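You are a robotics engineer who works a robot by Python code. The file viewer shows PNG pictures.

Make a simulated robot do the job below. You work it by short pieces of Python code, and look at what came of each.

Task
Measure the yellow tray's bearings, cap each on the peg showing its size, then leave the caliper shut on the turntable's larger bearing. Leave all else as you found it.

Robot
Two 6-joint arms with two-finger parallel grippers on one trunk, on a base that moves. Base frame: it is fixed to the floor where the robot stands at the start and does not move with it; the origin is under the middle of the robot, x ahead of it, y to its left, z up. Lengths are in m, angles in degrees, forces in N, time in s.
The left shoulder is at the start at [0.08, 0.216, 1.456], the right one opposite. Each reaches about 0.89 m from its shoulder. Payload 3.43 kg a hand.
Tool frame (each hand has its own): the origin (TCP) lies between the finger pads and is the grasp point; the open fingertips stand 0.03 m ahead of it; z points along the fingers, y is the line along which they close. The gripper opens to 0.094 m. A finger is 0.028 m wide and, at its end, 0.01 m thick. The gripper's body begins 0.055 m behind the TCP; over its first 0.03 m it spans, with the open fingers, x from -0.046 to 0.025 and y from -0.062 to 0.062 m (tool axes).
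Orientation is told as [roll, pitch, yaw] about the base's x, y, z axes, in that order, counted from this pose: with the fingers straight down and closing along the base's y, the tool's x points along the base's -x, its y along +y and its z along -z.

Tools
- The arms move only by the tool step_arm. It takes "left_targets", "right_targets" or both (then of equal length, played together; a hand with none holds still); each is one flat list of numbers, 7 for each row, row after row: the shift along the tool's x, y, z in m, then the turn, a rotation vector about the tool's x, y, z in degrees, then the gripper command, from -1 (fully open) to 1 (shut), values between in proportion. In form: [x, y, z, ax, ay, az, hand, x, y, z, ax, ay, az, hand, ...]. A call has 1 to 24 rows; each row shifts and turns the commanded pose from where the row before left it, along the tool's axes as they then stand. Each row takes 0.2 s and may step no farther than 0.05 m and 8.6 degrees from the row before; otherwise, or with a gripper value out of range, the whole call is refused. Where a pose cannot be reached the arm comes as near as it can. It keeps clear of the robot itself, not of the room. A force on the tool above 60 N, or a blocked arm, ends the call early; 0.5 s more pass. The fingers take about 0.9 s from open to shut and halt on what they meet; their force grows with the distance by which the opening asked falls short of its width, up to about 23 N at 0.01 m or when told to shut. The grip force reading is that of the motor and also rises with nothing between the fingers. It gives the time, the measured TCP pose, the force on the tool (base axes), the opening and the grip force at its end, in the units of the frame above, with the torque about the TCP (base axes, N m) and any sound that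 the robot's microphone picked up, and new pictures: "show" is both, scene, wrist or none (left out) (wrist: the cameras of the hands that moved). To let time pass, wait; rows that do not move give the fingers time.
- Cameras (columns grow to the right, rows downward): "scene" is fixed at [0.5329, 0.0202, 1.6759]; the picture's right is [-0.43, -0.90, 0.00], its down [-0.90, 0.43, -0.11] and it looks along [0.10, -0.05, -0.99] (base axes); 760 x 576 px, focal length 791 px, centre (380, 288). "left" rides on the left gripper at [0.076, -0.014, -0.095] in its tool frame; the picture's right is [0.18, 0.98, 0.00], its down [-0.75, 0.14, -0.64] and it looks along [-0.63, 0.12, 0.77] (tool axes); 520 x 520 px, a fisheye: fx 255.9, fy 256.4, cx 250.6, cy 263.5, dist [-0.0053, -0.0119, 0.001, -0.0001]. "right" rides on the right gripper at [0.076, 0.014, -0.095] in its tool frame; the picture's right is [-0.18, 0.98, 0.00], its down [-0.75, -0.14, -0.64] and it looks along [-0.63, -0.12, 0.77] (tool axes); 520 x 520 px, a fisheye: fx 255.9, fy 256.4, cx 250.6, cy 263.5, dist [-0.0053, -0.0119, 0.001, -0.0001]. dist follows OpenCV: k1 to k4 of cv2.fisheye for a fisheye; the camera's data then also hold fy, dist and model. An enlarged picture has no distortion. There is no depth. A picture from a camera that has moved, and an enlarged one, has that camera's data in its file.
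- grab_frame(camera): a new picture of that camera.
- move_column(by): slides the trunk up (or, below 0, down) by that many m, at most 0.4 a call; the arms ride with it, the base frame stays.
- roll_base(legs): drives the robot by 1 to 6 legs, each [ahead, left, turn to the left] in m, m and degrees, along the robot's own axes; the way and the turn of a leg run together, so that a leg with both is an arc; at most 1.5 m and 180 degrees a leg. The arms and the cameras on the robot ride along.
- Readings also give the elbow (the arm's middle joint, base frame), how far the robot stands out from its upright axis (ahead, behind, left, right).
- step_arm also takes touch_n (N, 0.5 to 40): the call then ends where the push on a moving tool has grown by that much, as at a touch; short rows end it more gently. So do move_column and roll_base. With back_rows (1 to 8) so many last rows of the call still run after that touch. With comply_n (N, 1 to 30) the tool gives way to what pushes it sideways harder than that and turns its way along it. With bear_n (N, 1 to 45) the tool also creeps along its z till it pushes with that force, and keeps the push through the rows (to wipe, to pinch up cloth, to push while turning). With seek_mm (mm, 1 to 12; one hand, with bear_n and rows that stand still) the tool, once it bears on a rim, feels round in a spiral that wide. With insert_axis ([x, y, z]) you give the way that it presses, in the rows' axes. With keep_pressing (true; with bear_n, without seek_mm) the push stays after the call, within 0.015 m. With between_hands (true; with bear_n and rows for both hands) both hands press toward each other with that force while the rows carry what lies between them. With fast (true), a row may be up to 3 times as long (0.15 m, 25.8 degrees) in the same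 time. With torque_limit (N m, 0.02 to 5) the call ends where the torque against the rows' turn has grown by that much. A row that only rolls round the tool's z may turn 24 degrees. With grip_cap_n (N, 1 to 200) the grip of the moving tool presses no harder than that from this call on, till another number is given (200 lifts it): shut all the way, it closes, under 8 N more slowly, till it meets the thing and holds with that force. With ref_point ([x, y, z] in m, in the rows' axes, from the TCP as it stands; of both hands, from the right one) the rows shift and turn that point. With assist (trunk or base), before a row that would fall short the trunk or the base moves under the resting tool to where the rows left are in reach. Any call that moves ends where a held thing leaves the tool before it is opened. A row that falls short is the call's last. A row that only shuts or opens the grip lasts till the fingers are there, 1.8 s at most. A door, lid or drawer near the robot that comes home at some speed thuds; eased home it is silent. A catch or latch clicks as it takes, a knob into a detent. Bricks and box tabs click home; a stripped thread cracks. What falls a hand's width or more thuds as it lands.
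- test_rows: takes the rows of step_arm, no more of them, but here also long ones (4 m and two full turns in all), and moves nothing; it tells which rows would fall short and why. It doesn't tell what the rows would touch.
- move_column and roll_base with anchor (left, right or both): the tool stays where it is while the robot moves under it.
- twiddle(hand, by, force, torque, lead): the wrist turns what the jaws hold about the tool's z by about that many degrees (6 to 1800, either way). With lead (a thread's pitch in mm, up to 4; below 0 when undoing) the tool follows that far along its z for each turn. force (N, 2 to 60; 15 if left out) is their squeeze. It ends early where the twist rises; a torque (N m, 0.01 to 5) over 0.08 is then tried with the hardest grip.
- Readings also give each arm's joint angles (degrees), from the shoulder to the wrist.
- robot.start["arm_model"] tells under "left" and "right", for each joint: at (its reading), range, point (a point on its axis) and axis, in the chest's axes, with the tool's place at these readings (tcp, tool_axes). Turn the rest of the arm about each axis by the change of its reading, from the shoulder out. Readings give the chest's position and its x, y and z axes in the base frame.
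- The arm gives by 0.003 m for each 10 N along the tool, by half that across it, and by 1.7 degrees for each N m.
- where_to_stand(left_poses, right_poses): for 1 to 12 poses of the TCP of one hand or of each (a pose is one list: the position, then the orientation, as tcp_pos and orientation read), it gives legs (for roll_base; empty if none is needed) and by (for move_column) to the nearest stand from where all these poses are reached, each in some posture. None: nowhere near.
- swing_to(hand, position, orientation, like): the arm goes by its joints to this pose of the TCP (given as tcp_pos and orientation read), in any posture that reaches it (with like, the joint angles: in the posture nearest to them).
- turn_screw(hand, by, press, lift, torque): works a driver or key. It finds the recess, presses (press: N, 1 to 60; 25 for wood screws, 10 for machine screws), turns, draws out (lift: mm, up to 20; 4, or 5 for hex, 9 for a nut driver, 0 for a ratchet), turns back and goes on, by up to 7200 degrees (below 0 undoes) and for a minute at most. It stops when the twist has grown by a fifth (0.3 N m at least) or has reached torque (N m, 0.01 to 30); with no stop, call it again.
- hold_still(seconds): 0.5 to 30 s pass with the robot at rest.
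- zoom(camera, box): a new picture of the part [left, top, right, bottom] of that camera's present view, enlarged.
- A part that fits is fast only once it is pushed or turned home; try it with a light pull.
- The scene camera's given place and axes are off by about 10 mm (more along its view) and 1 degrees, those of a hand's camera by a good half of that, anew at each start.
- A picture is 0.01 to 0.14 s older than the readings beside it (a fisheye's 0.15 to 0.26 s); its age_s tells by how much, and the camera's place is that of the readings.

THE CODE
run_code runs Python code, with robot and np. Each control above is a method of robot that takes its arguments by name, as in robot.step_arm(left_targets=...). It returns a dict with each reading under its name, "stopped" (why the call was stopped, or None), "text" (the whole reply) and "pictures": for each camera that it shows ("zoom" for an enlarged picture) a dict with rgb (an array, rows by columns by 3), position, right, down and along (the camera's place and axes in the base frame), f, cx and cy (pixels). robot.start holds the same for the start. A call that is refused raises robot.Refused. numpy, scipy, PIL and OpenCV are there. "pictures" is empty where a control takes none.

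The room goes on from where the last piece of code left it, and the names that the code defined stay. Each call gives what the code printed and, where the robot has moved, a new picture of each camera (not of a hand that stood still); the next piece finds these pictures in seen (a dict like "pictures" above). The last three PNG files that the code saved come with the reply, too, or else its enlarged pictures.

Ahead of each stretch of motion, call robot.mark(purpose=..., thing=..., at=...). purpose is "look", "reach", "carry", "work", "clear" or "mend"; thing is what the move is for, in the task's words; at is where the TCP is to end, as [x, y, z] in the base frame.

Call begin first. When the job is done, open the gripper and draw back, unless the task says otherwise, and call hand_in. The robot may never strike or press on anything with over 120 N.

Request:
begin()

```text
The code runs in /workdir/runs/start0.
time_s: 0.0
left_tcp_pos: [0.6031, 0.2114, 1.0633]
left_orientation: [0.0, -0.2, 0.0]
left_wrist_force: [-0.3, 0.7, -0.2]
left_torque: [-0.03, 0.04, -0.02]
left_finger_gap: 0.0938
left_gripper_force: 0.0
left_joint angles: [-0.4, 31.1, 0.0, 84.2, 0.0, -115.2, 0.4]
left_elbow: [0.3009, 0.2134, 1.1652]
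right_tcp_pos: [0.5858, -0.2463, 0.9863]
right_orientation: [0.0, -0.1, 0.0]
right_wrist_force: [0.0, 1.0, 0.8]
right_torque: [0.0, -0.01, 0.02]
right_finger_gap: 0.094
right_gripper_force: 0.1
right_joint angles: [3.5, 25.6, 0.0, 79.5, 0.0, -105.1, -3.5]
right_elbow: [0.2689, -0.2266, 1.1436]
trunk travel left (down, up): [-0.788, 0.052]
robot x, y, heading: [0.0007, -0.0008, 0.0]
stands out: [0.649, 0.332, 0.304, 0.308]
chest position: [0.0, -0.0013, 1.4564]
chest axes: [[1.0, 0.0, -0.0003], [0.0, 1.0, 0.0], [0.0003, 0.0, 1.0]]
at 0 s; pictures: scene, right, left
```

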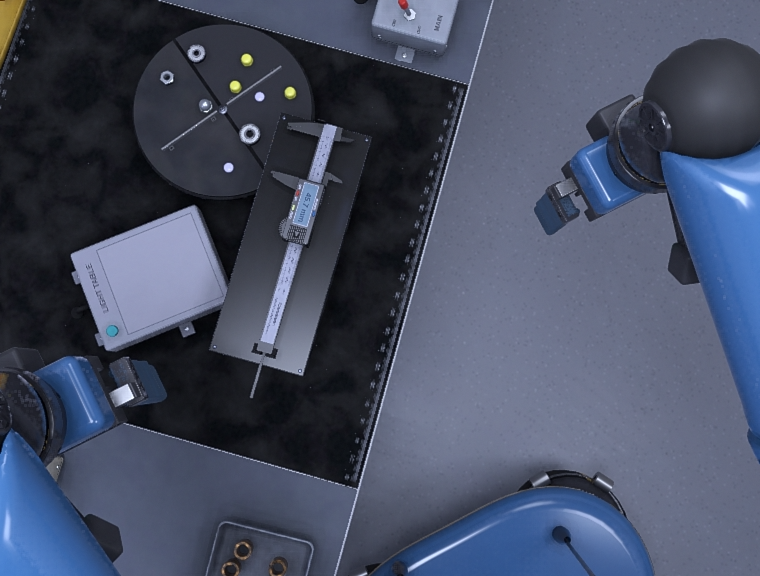

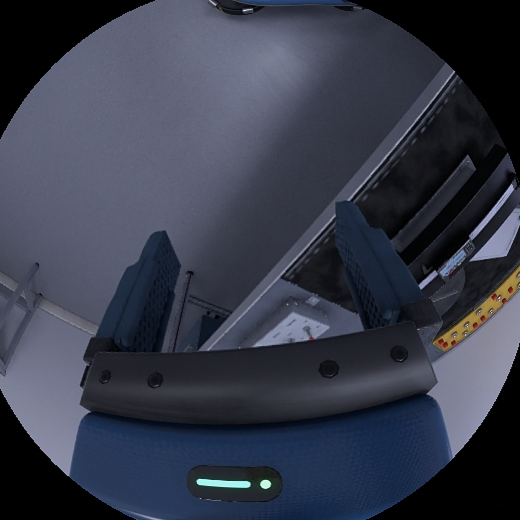

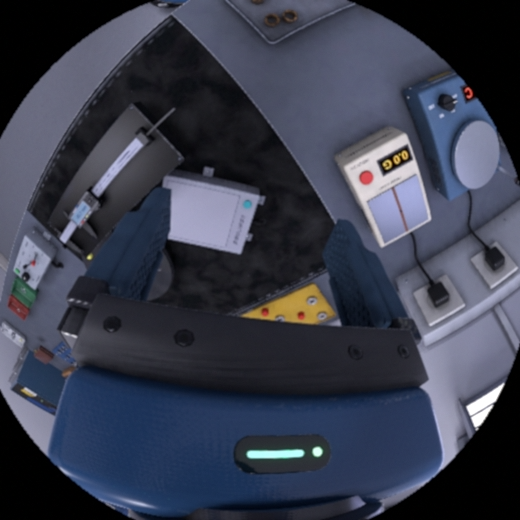

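```python
print(robot.start.keys())
for k,v in robot.start['pictures'].items():
    print(k,{a:(b if a!='rgb' else b.shape) for a,b in v.items()})
print(robot.start['arm_model'])
z=robot.zoom(camera='scene',box=[120,10,330,210])
z2=robot.zoom(camera='scene',box=[230,100,400,270])
z3=robot.zoom(camera='left',box=[220,260,360,340])
```

```text
dict_keys(['stopped', 'text', 'time_s', 'left_tcp_pos', 'left_orientation', 'left_wrist_force', 'left_torque', 'left_finger_gap', 'left_gripper_force', 'left_joint angles', 'left_elbow', 'right_tcp_pos', 'right_orientation', 'right_wrist_force', 'right_torque', 'right_finger_gap', 'right_gripper_force', 'right_joint angles', 'right_elbow', 'trunk travel left (down, up)', 'robot x, y, heading', 'stands out', 'chest position', 'chest axes', 'pictures', 'arm_model'])
scene {'position': array([0.5329, 0.0202, 1.6759]), 'right': array([-0.434 , -0.9009,  0.    ]), 'down': array([-0.8955,  0.4314, -0.1095]), 'along': array([ 0.0987, -0.0475, -0.994 ]), 'f': 791.3, 'cx': 380.0, 'cy': 288.0, 'age_s': 0.082, 'rgb': (576, 760, 3)}
right {'position': array([ 0.5088, -0.2313,  1.082 ]), 'right': array([ 1.827e-01,  9.832e-01, -6.000e-04]), 'down': array([ 0.7543, -0.1397,  0.6415]), 'along': array([ 0.6306, -0.1177, -0.7671]), 'f': 255.9, 'cx': 250.6, 'cy': 263.5, 'fy': 256.4, 'dist': array([-0.0053, -0.0119,  0.001 , -0.0001]), 'model': 'fisheye', 'age_s': 0.214, 'rgb': (520, 520, 3)}
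left {'position': array([0.5261, 0.1976, 1.1575]), 'right': array([-1.849e-01,  9.828e-01,  7.000e-04]), 'down': array([0.7518, 0.1411, 0.6441]), 'along': array([ 0.6328,  0.1196, -0.765 ]), 'f': 255.9, 'cx': 250.6, 'cy': 263.5, 'fy': 256.4, 'dist': array([-0.0053, -0.0119,  0.001 , -0.0001]), 'model': 'fisheye', 'age_s': 0.211, 'rgb': (520, 520, 3)}
{'left': {'at': [-0.45, 31.14, 0.0, 84.15, 0.0, -115.17, 0.45], 'range': [[-107.0, 107.0], [-66.0, 124.0], [0.0, 0.0], [2.0, 147.0], [-164.0, 164.0], [-115.0, 115.0], [-172.0, 172.0]], 'point': [[0.0795, 0.2156, 0.1021], [0.0796, 0.2156, 0.0002], [0.1358, 0.2152, -0.0928], [0.2988, 0.2139, -0.2908], [0.4065, 0.2131, -0.2808], [0.6017, 0.2115, -0.1884], [0.6018, 0.2115, -0.2584]], 'axis': [[-0.0003, 0.0, 1.0], [-0.0078, -1.0, 0.0], [0.0, 0.0, 0.0], [-0.0078, -1.0, 0.0], [-0.904, 0.0071, -0.4276], [-0.0078, -1.0, 0.0], [-0.0025, 0.0, 1.0]], 'slides': [False, False, False, False, False, False, False], 'tcp': [0.6022, 0.2115, -0.3934], 'tool_axes': [[-1.0, 0.0, -0.0025], [0.0, 1.0, 0.0], [0.0025, 0.0, -1.0]]}, 'right': {'at': [3.46, 25.63, 0.0, 79.48, 0.0, -105.12, -3.45], 'range': [[-107.0, 107.0], [-66.0, 124.0], [0.0, 0.0], [2.0, 147.0], [-164.0, 164.0], [-115.0, 115.0], [-172.0, 172.0]], 'point': [[0.0795, -0.2156, 0.1021], [0.0796, -0.2156, 0.0002], [0.1265, -0.2185, -0.0978], [0.2695, -0.2271, -0.3105], [0.377, -0.2336, -0.3197], [0.5851, -0.2462, -0.2633], [0.5851, -0.2462, -0.3333]], 'axis': [[0.0003, 0.0, -1.0], [-0.0603, -0.9982, 0.0], [0.0, 0.0, 0.0], [-0.0603, -0.9982, 0.0], [0.9636, -0.0582, 0.261], [-0.0603, -0.9982, 0.0001], [0.0003, -0.0001, -1.0]], 'slides': [False, False, False, False, False, False, False], 'tcp': [0.5852, -0.2462, -0.4683], 'tool_axes': [[-1.0, 0.0, -0.0003], [0.0, 1.0, -0.0001], [0.0003, -0.0001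, -1.0]]}}
at 0 s; pictures: 002_zoom.png, 003_zoom.png, 004_zoom.png
```

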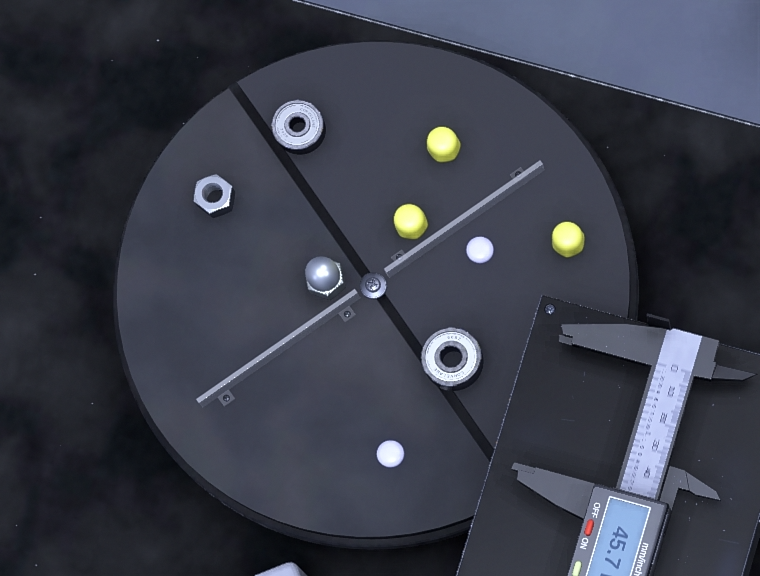

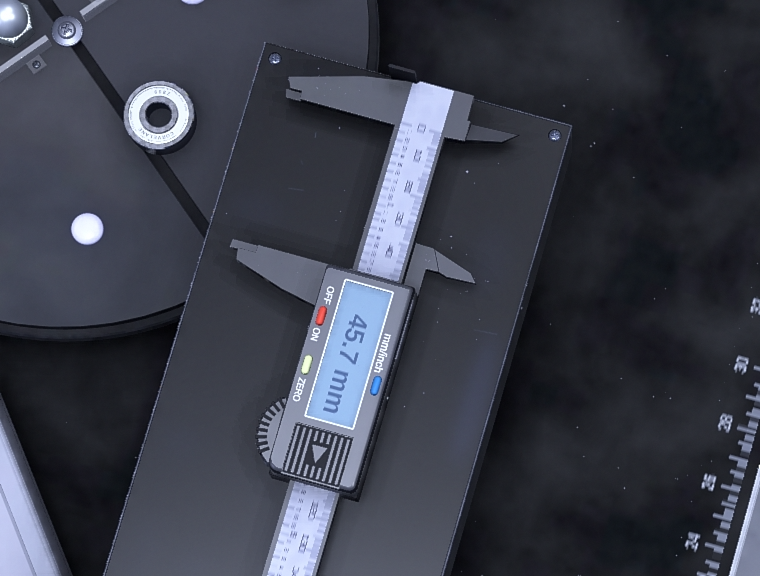

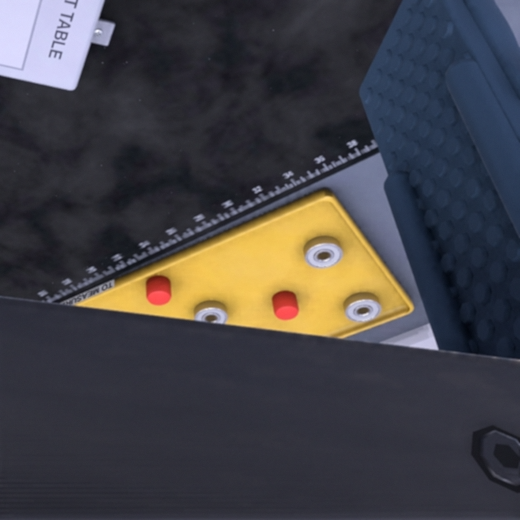

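```python
z=robot.zoom(camera='right',box=[410,230,520,360])
z2=robot.zoom(camera='left',box=[0,90,200,330])
z3=robot.zoom(camera='left',box=[0,220,130,420])
```

```text
at 0 s; pictures: 005_zoom.png, 006_zoom.png, 007_zoom.png
```

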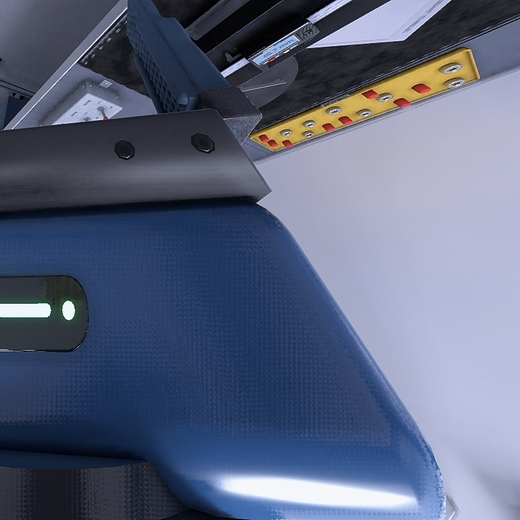

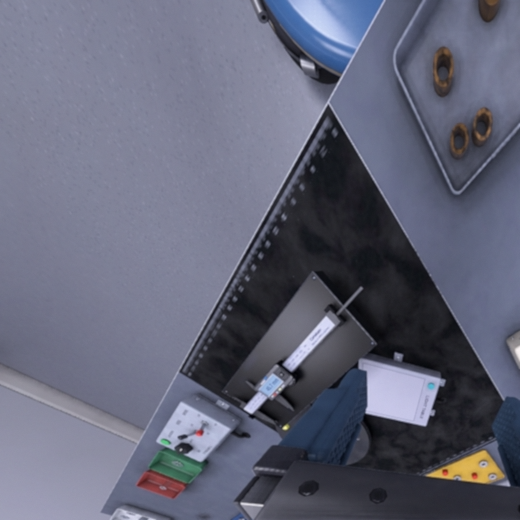

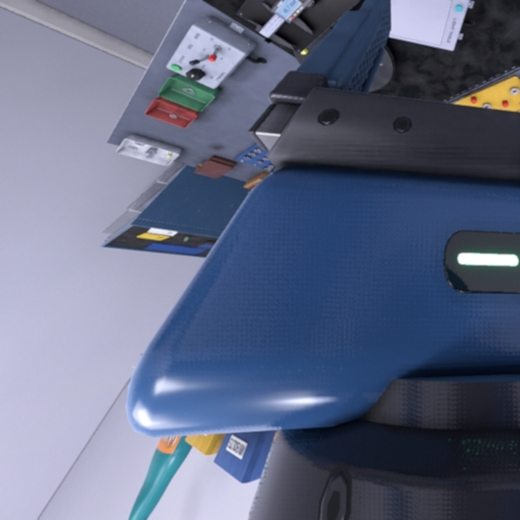

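```python
import cv2
from PIL import Image
from scipy.spatial.transform import Rotation as Rot
def ray(p,u,v):
    if p.get('model')=='fisheye':
        x=(u-p['cx'])/p['f']; y=(v-p['cy'])/p['fy']
        td=np.hypot(x,y); th=td; k=p['dist']
        for _ in range(20):
            th=td/(1+k[0]*th**2+k[1]*th**4+k[2]*th**6+k[3]*th**8)
        s=np.sin(th)/max(td,1e-9)
        d=x*s*np.array(p['right'])+y*s*np.array(p['down'])+np.cos(th)*np.array(p['along'])
    else:
        d=(u-p['cx'])/p['f']*np.array(p['right'])+(v-p['cy'])/p.get('fy',p['f'])*np.array(p['down'])+np.array(p['along'])
    return np.array(p['position']),d/np.linalg.norm(d)
def onz(p,u,v,z):
    o,d=ray(p,u,v); return o+d*(z-o[2])/d[2]
def proj(p,P):
    P=np.asarray(P,float)-np.array(p['position'])
    x=P@np.array(p['right']);y=P@np.array(p['down']);z=P@np.array(p['along'])
    if p.get('model')=='fisheye':
        r=np.hypot(x,y); th=np.arctan2(r,z);k=p['dist']
        td=th*(1+k[0]*th**2+k[1]*th**4+k[2]*th**6+k[3]*th**8)
        return np.stack([p['cx']+p['f']*td*x/np.maximum(r,1e-9),p['cy']+p['fy']*td*y/np.maximum(r,1e-9)],-1)
    return np.stack([p['cx']+p['f']*x/z,p['cy']+p.get('fy',p['f'])*y/z],-1)
def tri(*obs):
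    A=np.zeros((3,3));b=np.zeros(3);R=[]
    for p,u,v in obs:
        o,d=ray(p,u,v);M=np.eye(3)-np.outer(d,d);A+=M;b+=M@o;R.append((o,M))
    X=np.linalg.solve(A,b)
    return X,[round(float(np.linalg.norm(M@(X-o))),4) for o,M in R]
np.set_printoptions(precision=4,suppress=True)
S0=robot.start['pictures']
sc,L,R_=S0['scene'],S0['left'],S0['right']
print('mat corner near',tri((sc,357,488),(L,173,15)))
print('mat corner far',tri((sc,467,85),(R_,281,279)))
print('light btn',tri((sc,112,330),(L,247,203)))
print('plate corner',tri((sc,209,349),(L,184,158)),tri((sc,303,376),(L,134,103)))
print('rod end',tri((sc,252,397),(L,175,108)))
def topview(p,z,x0,x1,y0,y1,res=0.001,ang=0,org=(0,0)):
    xs=np.arange(x1,x0,-res); ys=np.arange(y1,y0,-res)
    X,Y=np.meshgrid(xs,ys,indexing='ij')
    c,s=np.cos(np.radians(ang)),np.sin(np.radians(ang))
    P=np.stack([org[0]+c*X-s*Y,org[1]+s*X+c*Y,np.full_like(X,z)],-1)
    uv=proj(p,P).astype(np.float32)
    return cv2.remap(p['rgb'],uv[...,0],uv[...,1],cv2.INTER_CUBIC)
z=robot.zoom(camera='left',box=[10,330,90,400])
z=robot.zoom(camera='right',box=[425,260,520,355])
```

```text
mat corner near (array([0.4398, 0.0916, 0.8389]), [0.0012, 0.0012])
mat corner far (array([ 0.7984, -0.2278,  0.7745]), [0.0081, 0.0081])
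light btn (array([0.6844, 0.2342, 0.8609]), [0.0168, 0.0168])
plate corner (array([0.6164, 0.1514, 0.916 ]), [0.0113, 0.0113]) (array([0.559 , 0.0869, 0.9056]), [0.0056, 0.0056])
rod end (array([0.561 , 0.1364, 0.9248]), [0.0059, 0.0059])
at 0 s; pictures: 008_zoom.png, 009_zoom.png
```

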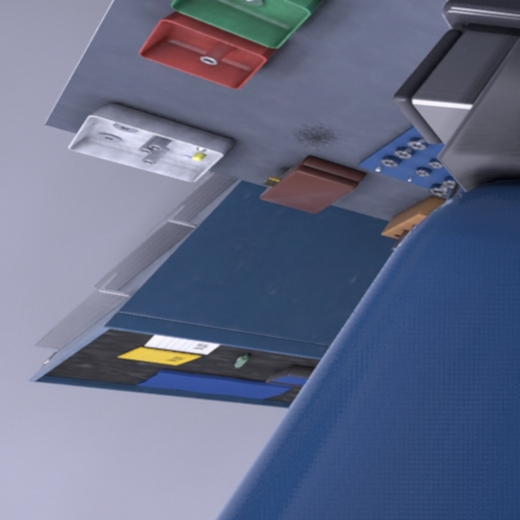

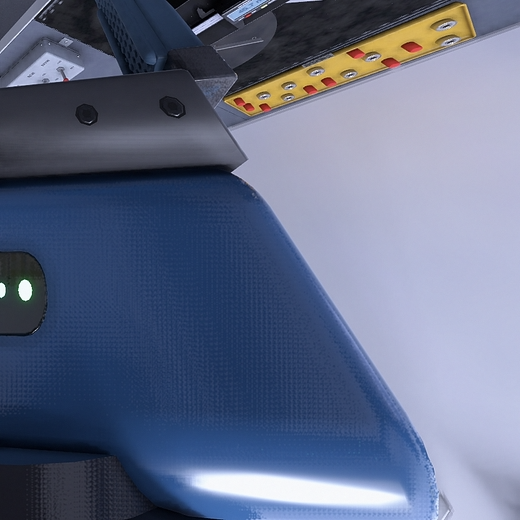

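```python
zt=0.835
for uv in [(490,0),(467,85),(357,488),(337,576),(20,0),(0,90)]:
    print(uv,onz(sc,*uv,zt))
a=onz(sc,490,0,zt);b=onz(sc,337,576,zt)
d=a-b; print(np.degrees(np.arctan2(d[1],d[0])))
ang=np.degrees(np.arctan2(d[1],d[0]))+90
ims=[topview(p,zt,0.2,1.2,-1.6,0.4,0.002,ang) for p in (sc,L,R_)]
Image.fromarray(np.vstack(ims)).save('top.png')
```

```text
(490, 0) [ 0.854  -0.2704  0.835 ]
(467, 85) [ 0.7773 -0.2037  0.835 ]
(357, 488) [0.4382 0.0924 0.835 ]
(337, 576) [0.3673 0.1491 0.835 ]
(20, 0) [1.0811 0.2012 0.835 ]
(0, 90) [0.995  0.2613 0.835 ]
-40.759650372276454
at 0 s; pictures: top.png
```

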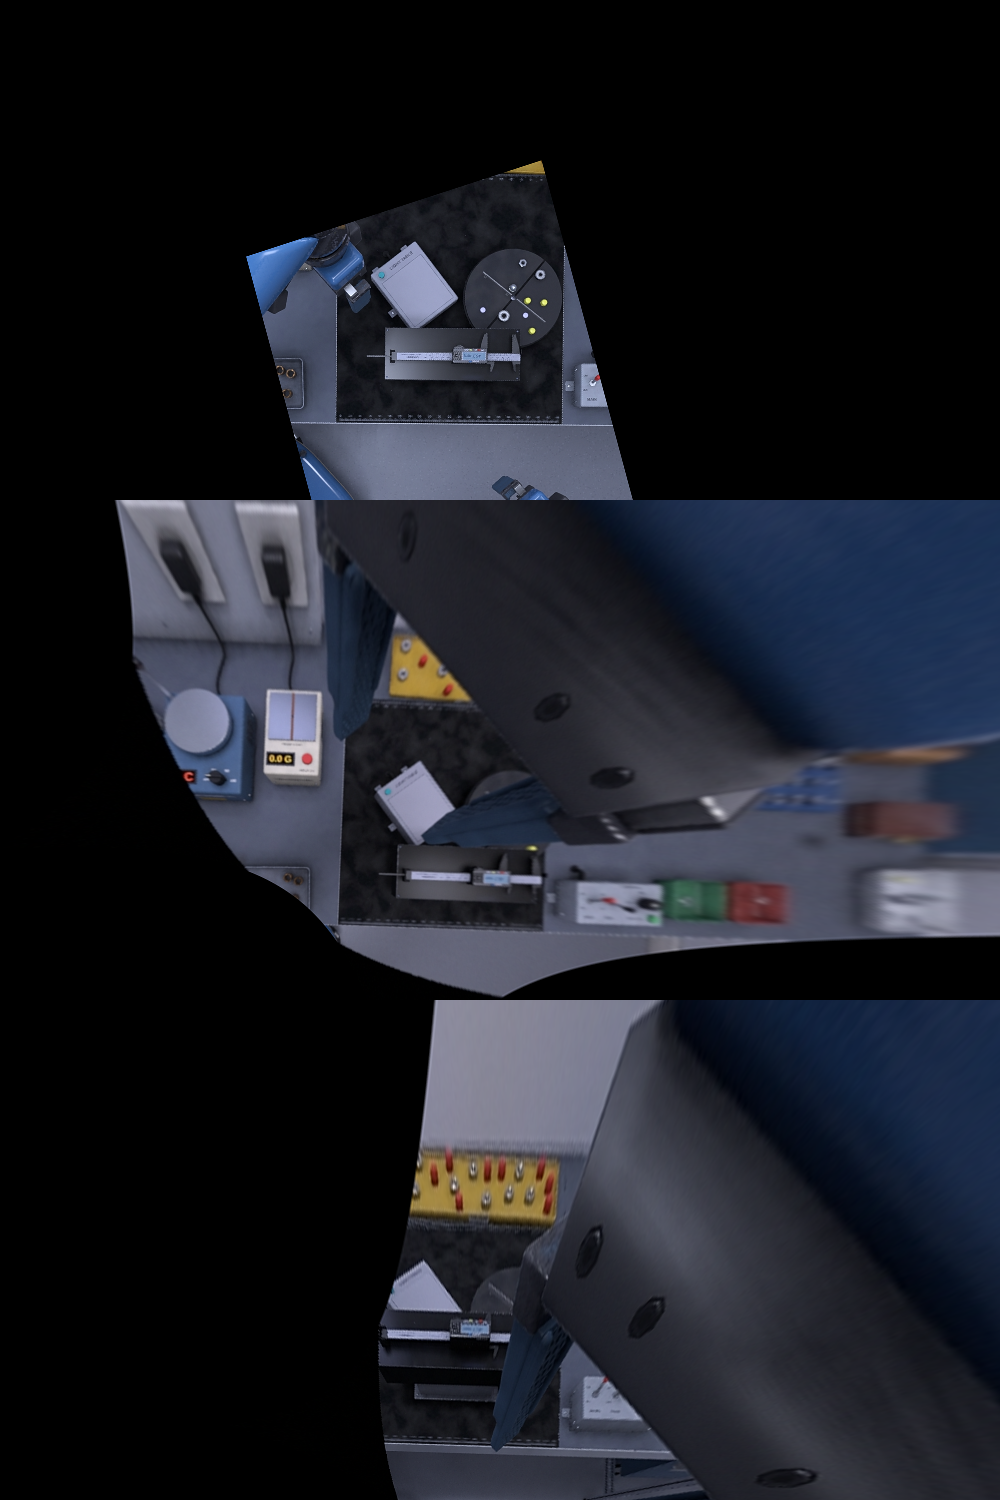

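```python
z=robot.zoom(camera='left',box=[50,340,90,380])
z=robot.zoom(camera='right',box=[150,180,400,380])
z=robot.zoom(camera='right',box=[380,120,520,300])
```

```text
at 0 s; pictures: 010_zoom.png, 011_zoom.png, 012_zoom.png
```

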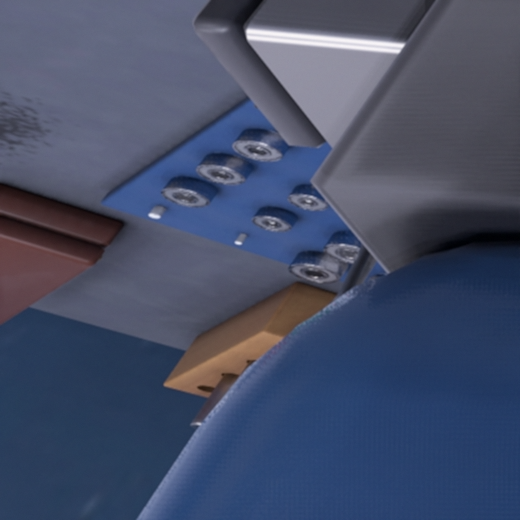

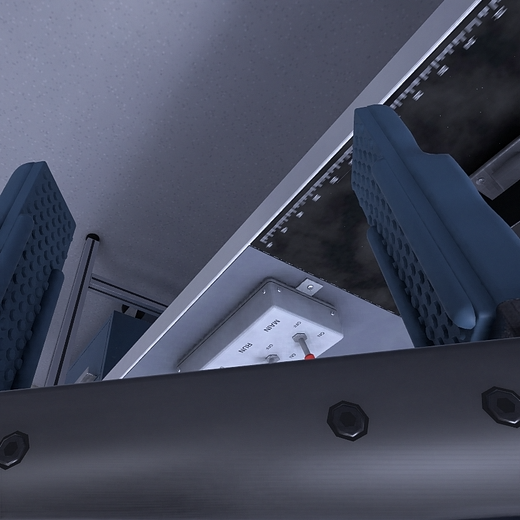

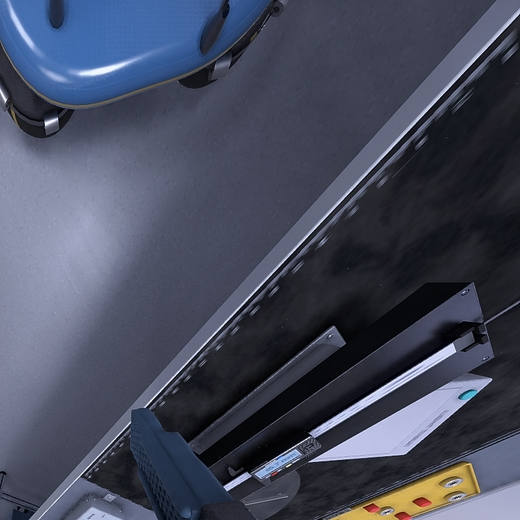

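```python
R0=np.diag([-1.,1,-1])
def o2R(o): return Rot.from_euler('xyz',o,degrees=True).as_matrix()@R0
def R2o(R): return Rot.from_matrix(R@R0).as_euler('xyz',degrees=True)
ANG=49.24
def Rz(a): return Rot.from_euler('z',a,degrees=True).as_matrix()
def T2B(p): return Rz(ANG)@np.asarray(p,float)
def B2T(p): return Rz(-ANG)@np.asarray(p,float)
ST={k:v for k,v in robot.start.items() if k not in('pictures','arm_model')}
def upd(r):
    for k,v in r.items():
        if k!='pictures': ST[k]=v
    return r
def pose(h): return np.array(ST[h+'_tcp_pos'],float),o2R(ST[h+'_orientation'])
AM=robot.start['arm_model']
def fk(h,q,full=False):
    m=AM[h]; R=np.eye(3); t=np.zeros(3); pts=[]
    for i in range(7):
        ax=np.array(m['axis'][i],float); p=np.array(m['point'][i])
        pts.append(R@p+t)
        if np.linalg.norm(ax)<.5: continue
        Ri=Rot.from_rotvec(ax/np.linalg.norm(ax)*np.radians(q[i]-m['at'][i])).as_matrix()
        t=R@(p-Ri@p)+t; R=R@Ri
    P=R@np.array(m['tcp'])+t; Rt=R@np.array(m['tool_axes']).T
    return (P,Rt,pts) if full else (P,Rt)
print(fk('left',ST['left_joint angles']))
print('toggle',tri((sc,403,3),(L,33,273)))
z=robot.zoom(camera='scene',box=[350,0,480,80])
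z=robot.zoom(camera='scene',box=[330,430,700,576])
print(B2T([0.5858,-0.2463,0.9863]),B2T([0.6031,0.2114,1.0633]))
```

```text
(array([ 0.6019,  0.212 , -0.3935]), array([[-1.    , -0.    ,  0.0022],
       [ 0.    ,  1.    ,  0.    ],
       [-0.0022,  0.    , -1.    ]]))
toggle (array([ 0.8623, -0.1737,  0.8871]), [0.0092, 0.0092])
[ 0.1959 -0.6045  0.9863] [ 0.5539 -0.3188  1.0633]
at 0 s; pictures: 013_zoom.png, 014_zoom.png
```

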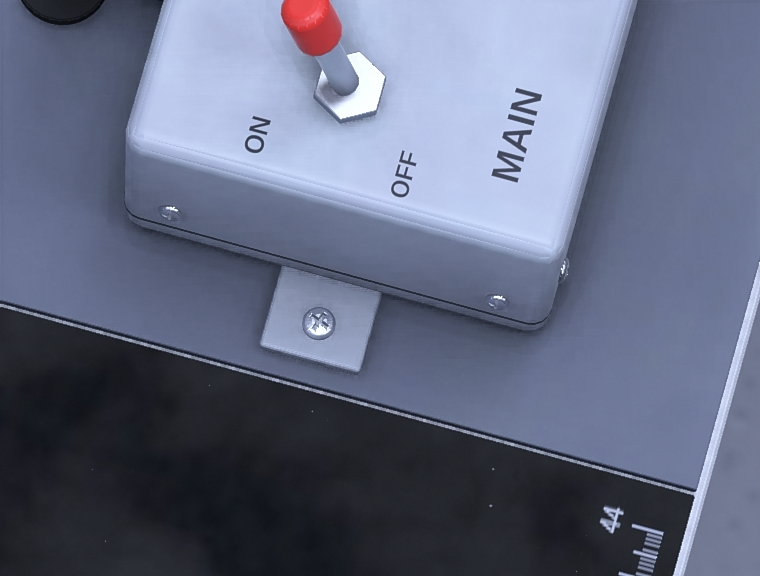

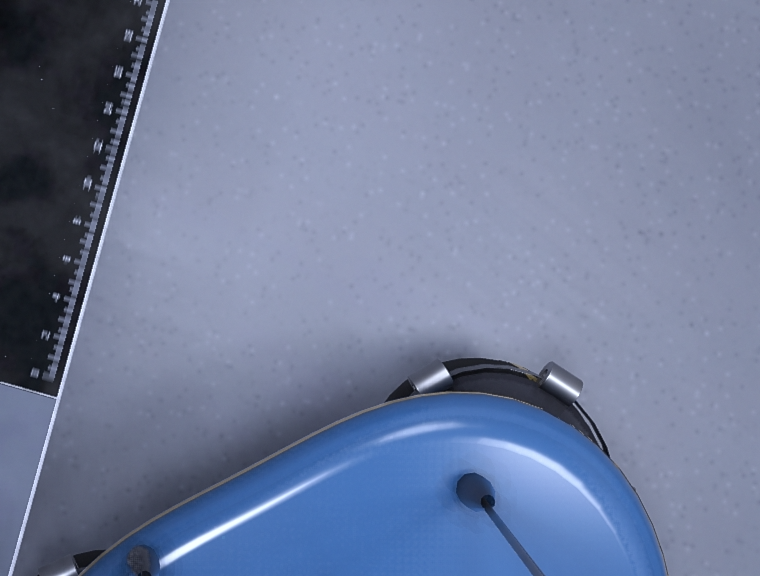

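```python
from scipy.spatial.transform import Slerp
def gcmd(w): return float(np.clip(1-2*w/0.094,-1,1))
def mkrows(P0,Rr0,poses,grips):
    rows=[];P,R=P0,Rr0
    for (Pn,Rn),g in zip(poses,grips):
        rows+=list(R.T@(Pn-P))+list(Rot.from_matrix(R.T@Rn).as_rotvec(degrees=True))+[g]
        P,R=Pn,Rn
    return [float(x) for x in rows]
def arc_leg(tgt_uv,heading=ANG):
    x,y,h=ST['robot x, y, heading']
    t=T2B([tgt_uv[0],tgt_uv[1],0]); d=Rz(-h)@(t-np.array([x,y,0])); th=np.radians(heading-h)
    if abs(th)<1e-6: return [float(d[0]),float(d[1]),0.]
    V=np.array([[np.sin(th),-(1-np.cos(th))],[1-np.cos(th),np.sin(th)]])/th
    a=np.linalg.solve(V,d[:2]); return [float(a[0]),float(a[1]),float(np.degrees(th))]
leg=arc_leg((0.15,-0.65)); print(leg)
robot.mark(purpose='reach',thing="yellow tray's bearings",at=[float(x) for x in T2B([0.736,-0.896,1.056])])
r=upd(robot.step_arm(right_targets=[0,0,-0.035,0,0,0,-1]*2))
r=upd(robot.roll_base(legs=[leg]))
print(r['text'])
```

```text
[0.41964463768672466, -0.5439869847826178, 49.24]
time_s: 10.7
left_tcp_pos: [0.794, 0.2918, 1.0626]
left_orientation: [0.1, -0.1, 50.2]
left_wrist_force: [0.2, 0.0, 0.5]
left_torque: [0.05, 0.01, 0.02]
left_finger_gap: 0.0938
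left_gripper_force: 0.1
left_joint angles: [-0.4, 31.2, 0.0, 84.1, 0.0, -115.2, 0.4]
left_elbow: [0.5971, 0.0592, 1.166]
right_tcp_pos: [1.1341, -0.0132, 1.0517]
right_orientation: [0.0, 0.0, 50.2]
right_wrist_force: [0.3, -0.8, -0.4]
right_torque: [-0.04, 0.0, 0.0]
right_finger_gap: 0.094
right_gripper_force: 0.0
right_joint angles: [3.4, 28.3, 0.0, 86.9, 0.0, -115.2, -3.4]
right_elbow: [0.9279, -0.232, 1.1526]
the right wrist leant on something, up to 7 N
trunk travel left (down, up): [-0.788, 0.052]
robot x, y, heading: [0.5718, -0.3087, 50.3]
stands out: [0.648, 0.402, 0.36, 0.322]
chest position: [0.5703, -0.3068, 1.4563]
chest axes: [[0.6395, 0.7688, 0.0002], [-0.7688, 0.6395, 0.0002], [0.0, -0.0003, 1.0]]
stops so far: 1
stopped in leg 1: the robot was blocked (the scanner: something stands in an arm's way); the commanded pose is now the measured one
at 11 s; pictures: scene, right, left
```

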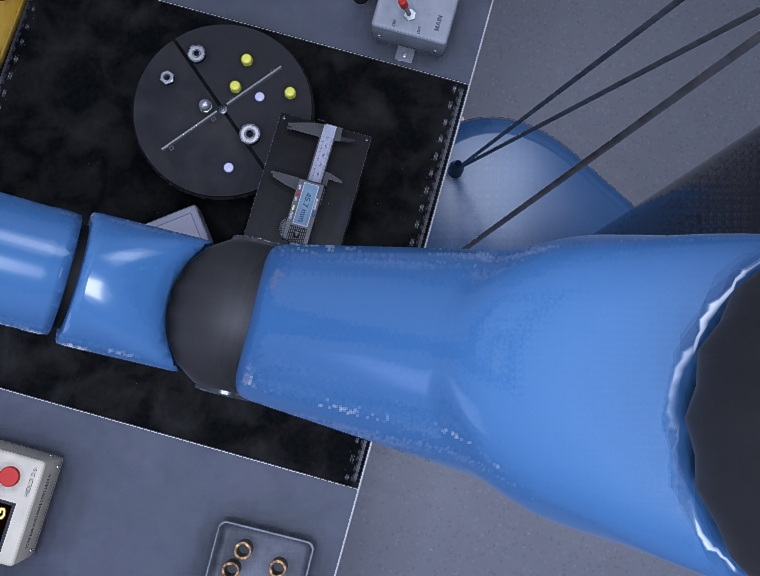

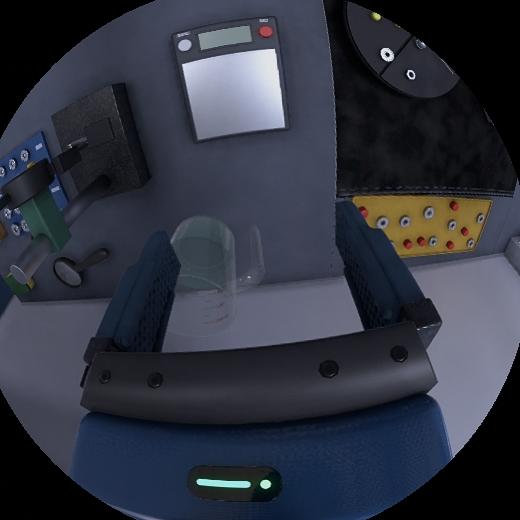

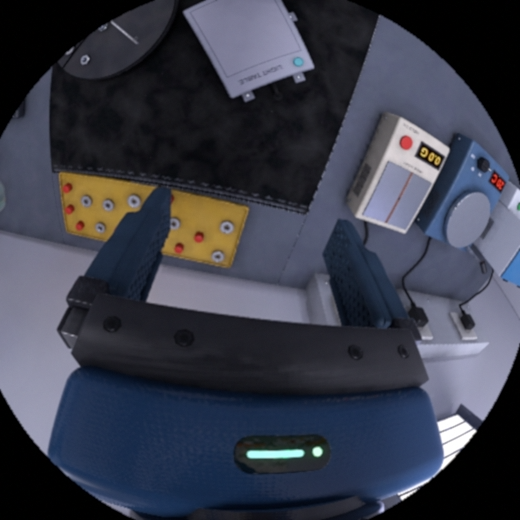

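```python
print(B2T(ST['right_tcp_pos']),B2T(ST['left_tcp_pos']),B2T(ST['robot x, y, heading'][:2]+[0]))
P1=dict(seen)
z=robot.zoom(camera='right',box=[0,80,200,320])
z=robot.zoom(camera='right',box=[140,190,300,350])
z=robot.zoom(camera='right',box=[0,125,80,245])
```

```text
[ 0.7304 -0.8676  1.0517] [ 0.7394 -0.4109  1.0626] [ 0.1395 -0.6347  0.    ]
at 11 s; pictures: 018_zoom.png, 019_zoom.png, 020_zoom.png
```

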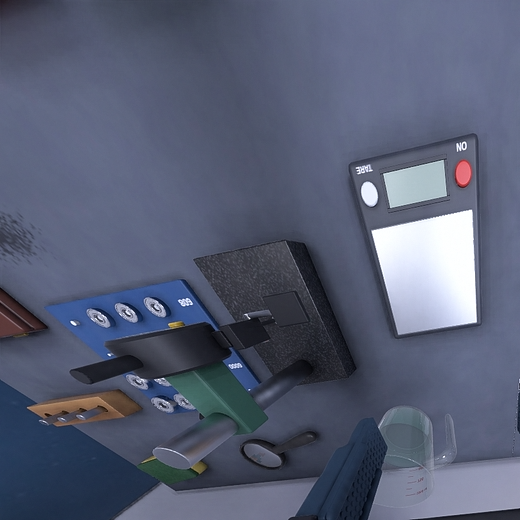

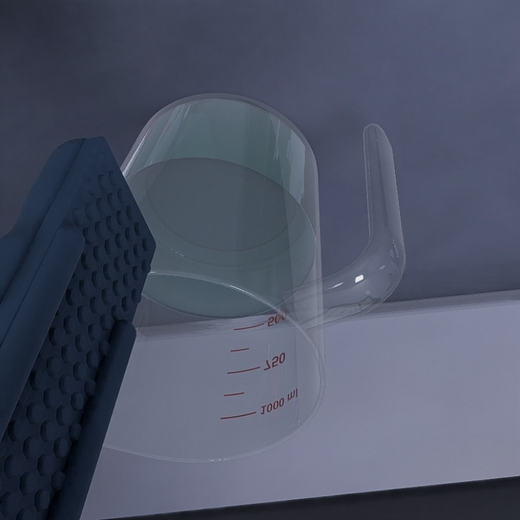

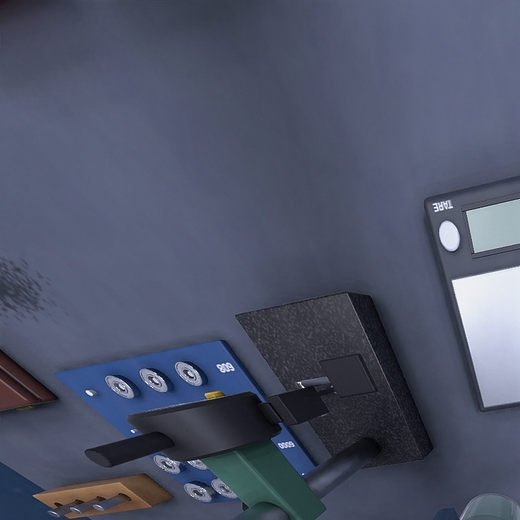

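```python
def look(cam,P,half,rot=0,name=None):
    """zoom on world point P; half = half width in px of source picture"""
    p=robot.grab_frame(camera=cam)['pictures'][cam]
    u,v=proj(p,P); W=p['rgb'].shape[1];H=p['rgb'].shape[0]
    box=[max(0,u-half),max(0,v-half),min(W,u+half),min(H,v+half)]
    z=robot.zoom(camera=cam,box=[float(b) for b in box])['pictures']['zoom']
    if name:
        Image.fromarray(z['rgb']).rotate(rot).resize((900,int(900*z['rgb'].shape[0]/z['rgb'].shape[1])),Image.LANCZOS).save(name)
    return z
def Z(cam,box,name=None,rot=0,w=900):
    z=robot.zoom(camera=cam,box=[float(b) for b in box])['pictures']['zoom']
    if name:
        Image.fromarray(z['rgb']).rotate(rot).resize((w,int(w*z['rgb'].shape[0]/z['rgb'].shape[1])),Image.LANCZOS).save(name)
    return z
zt1=Z('right',[360,170,500,290],'a.png',180)
zb=Z('right',[0,135,70,205],'b.png',180)
zl=Z('left',[380,90,520,330],'c.png',180)
```

```text
at 11 s; pictures: a.png, b.png, c.png
```

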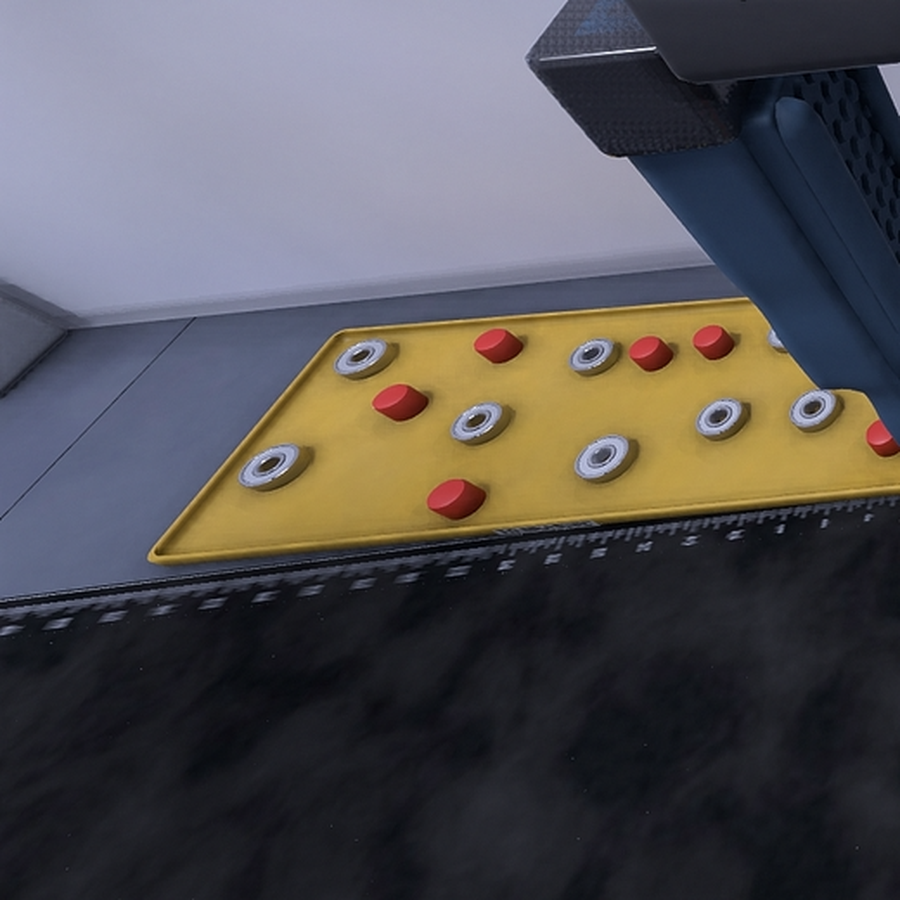

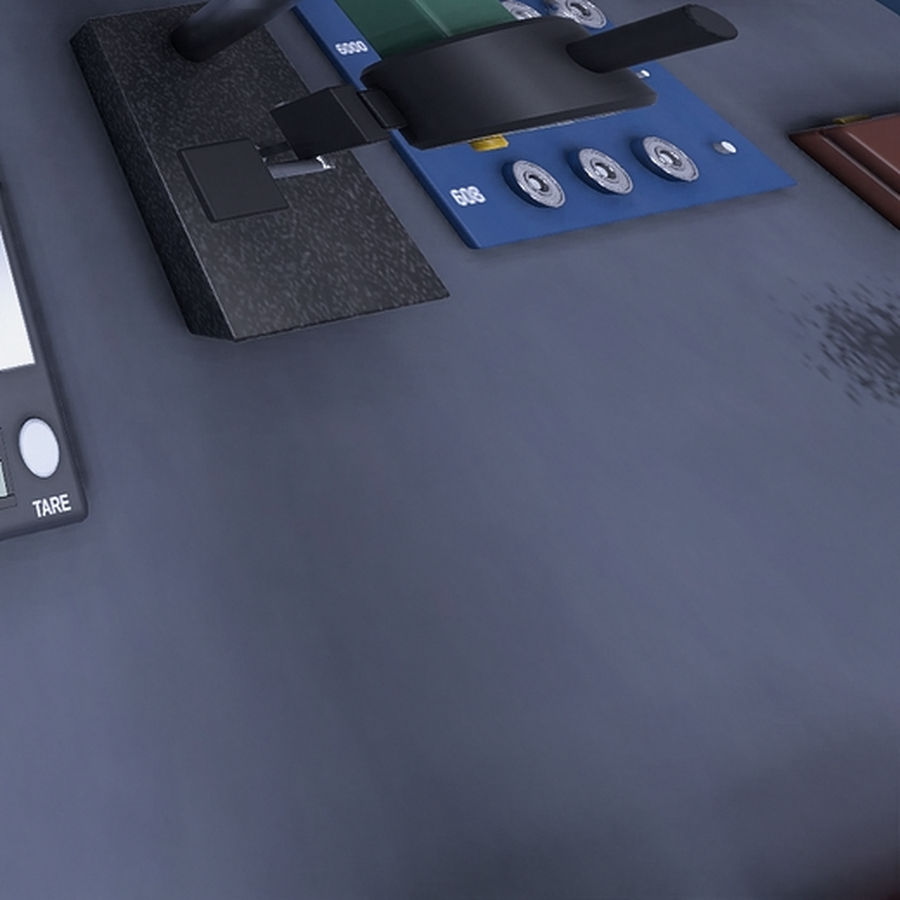

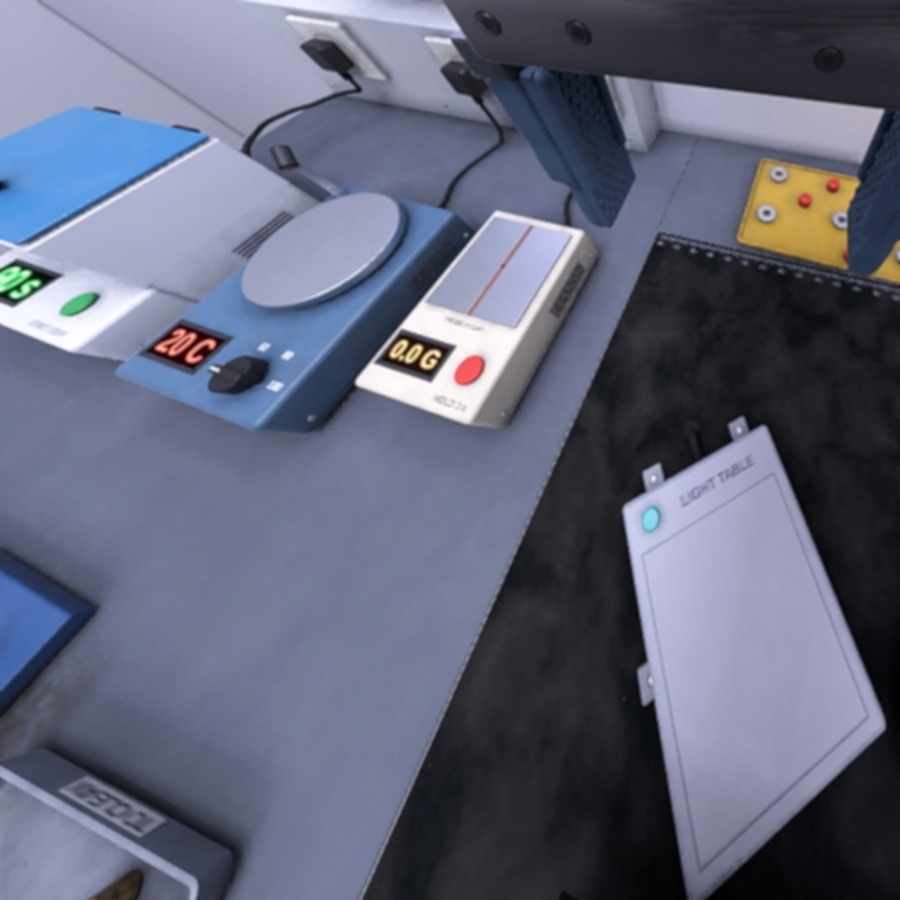

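```python
zl=Z('left',[360,0,520,200],'a.png',180)
zr=Z('right',[0,0,200,200],'b.png',180)
ims=[topview(p,zt,0.3,1.1,-1.6,0.6,0.002,ANG) for p in (P1['left'],P1['right'])]
Image.fromarray(np.vstack(ims)).save('top.png')
```

```text
at 11 s; pictures: a.png, b.png, top.png
```

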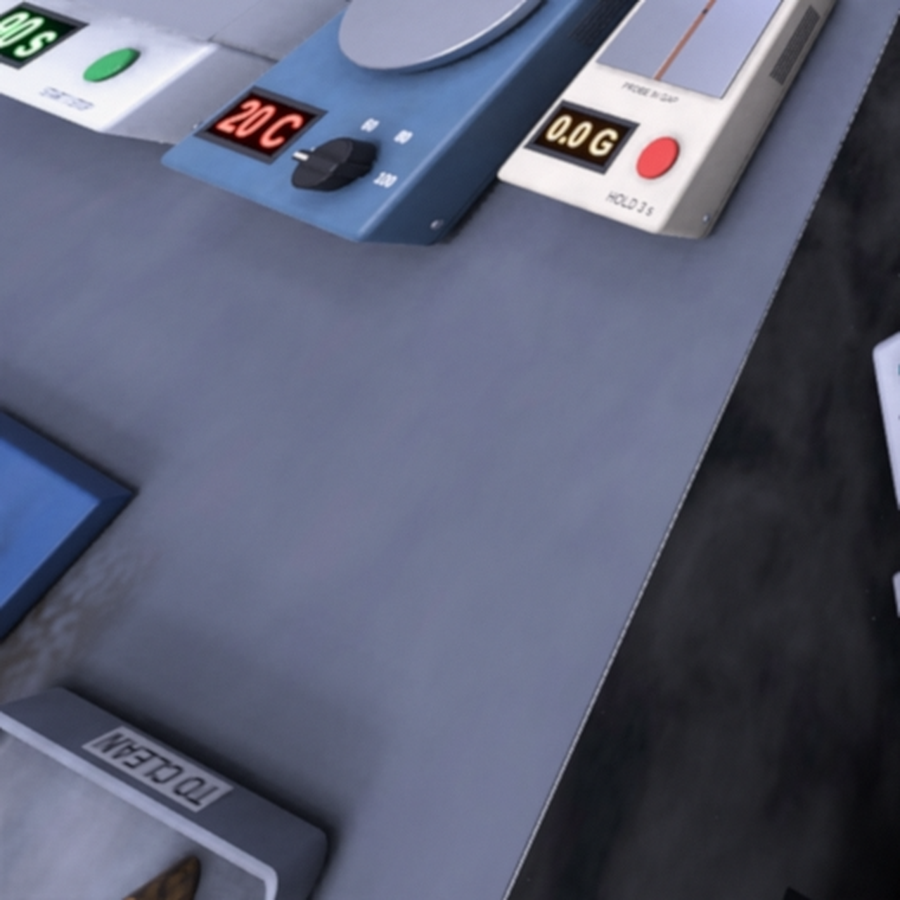

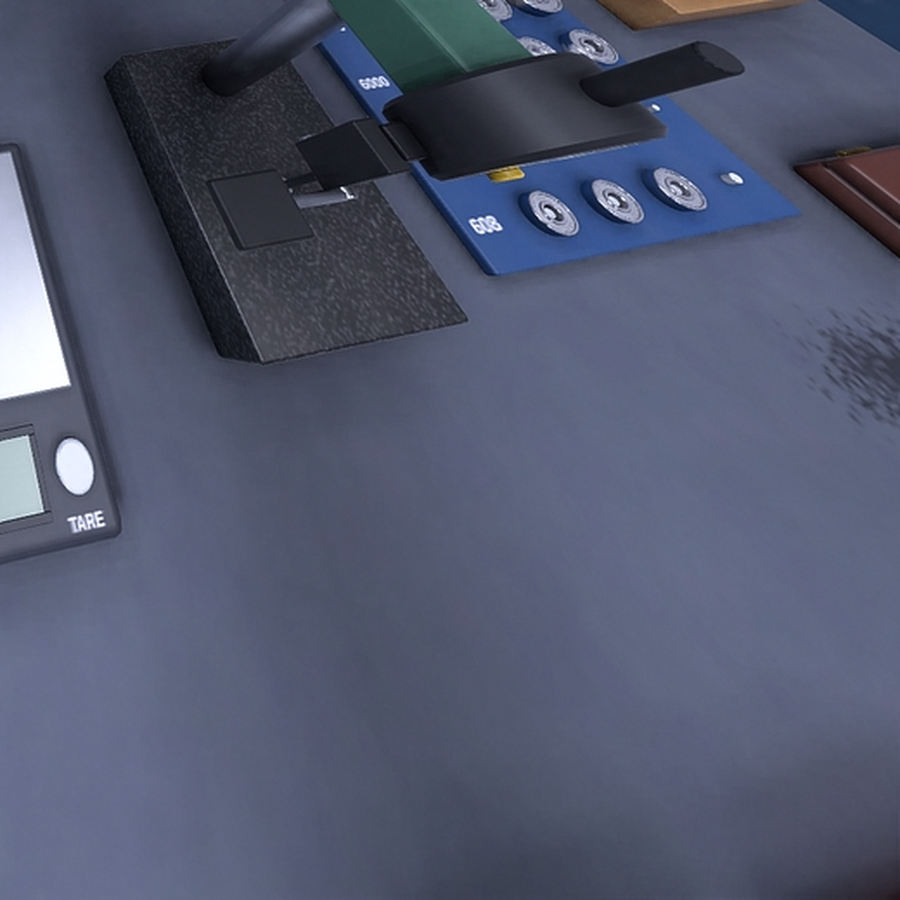

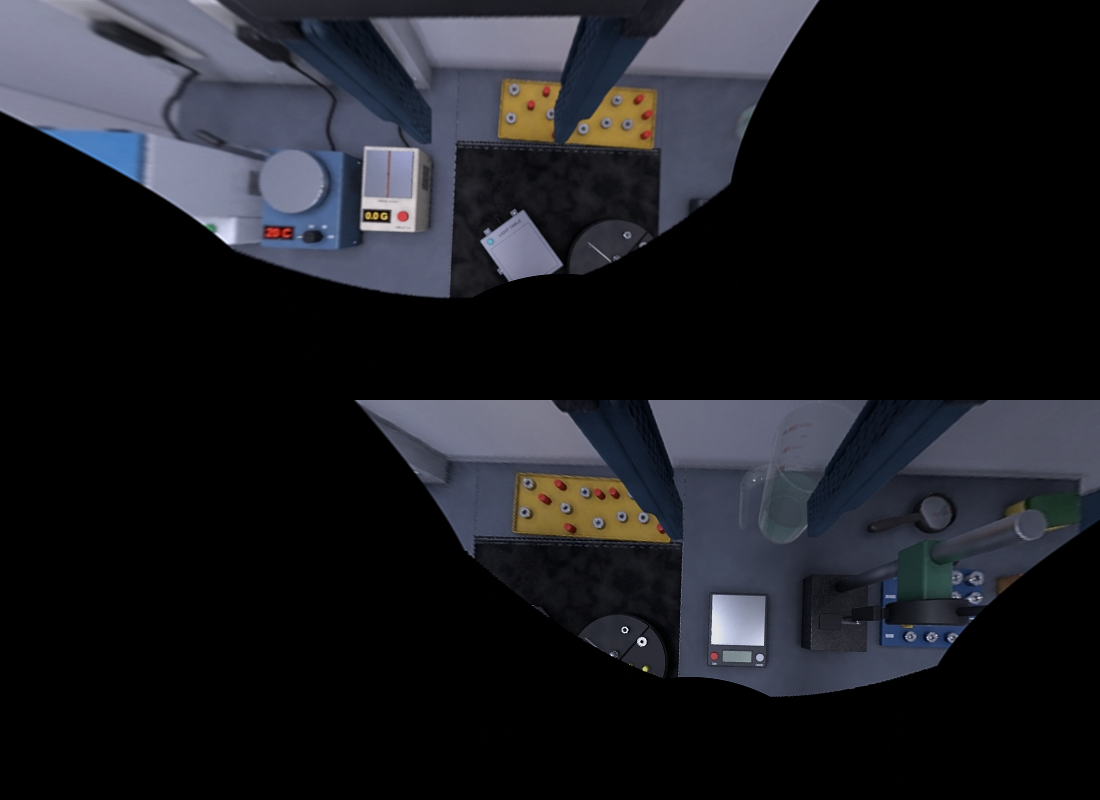

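```python
zl=Z('left',[440,0,520,260],'a.png',180)
zl2=Z('left',[400,0,520,120],'b.png',180)
zr=Z('right',[0,0,80,260],'c.png',180)
for z in (zl,zl2,zr): print(z['f'],z['cx'],z['cy'],z['along'])
```

```text
244.4 -4.4 524.0 [ 0.3119  0.5614 -0.7666]
368.9 -271.4 791.1 [ 0.3119  0.5614 -0.7666]
244.3 523.7 523.7 [ 0.4945  0.4088 -0.767 ]
at 11 s; pictures: a.png, b.png, c.png
```

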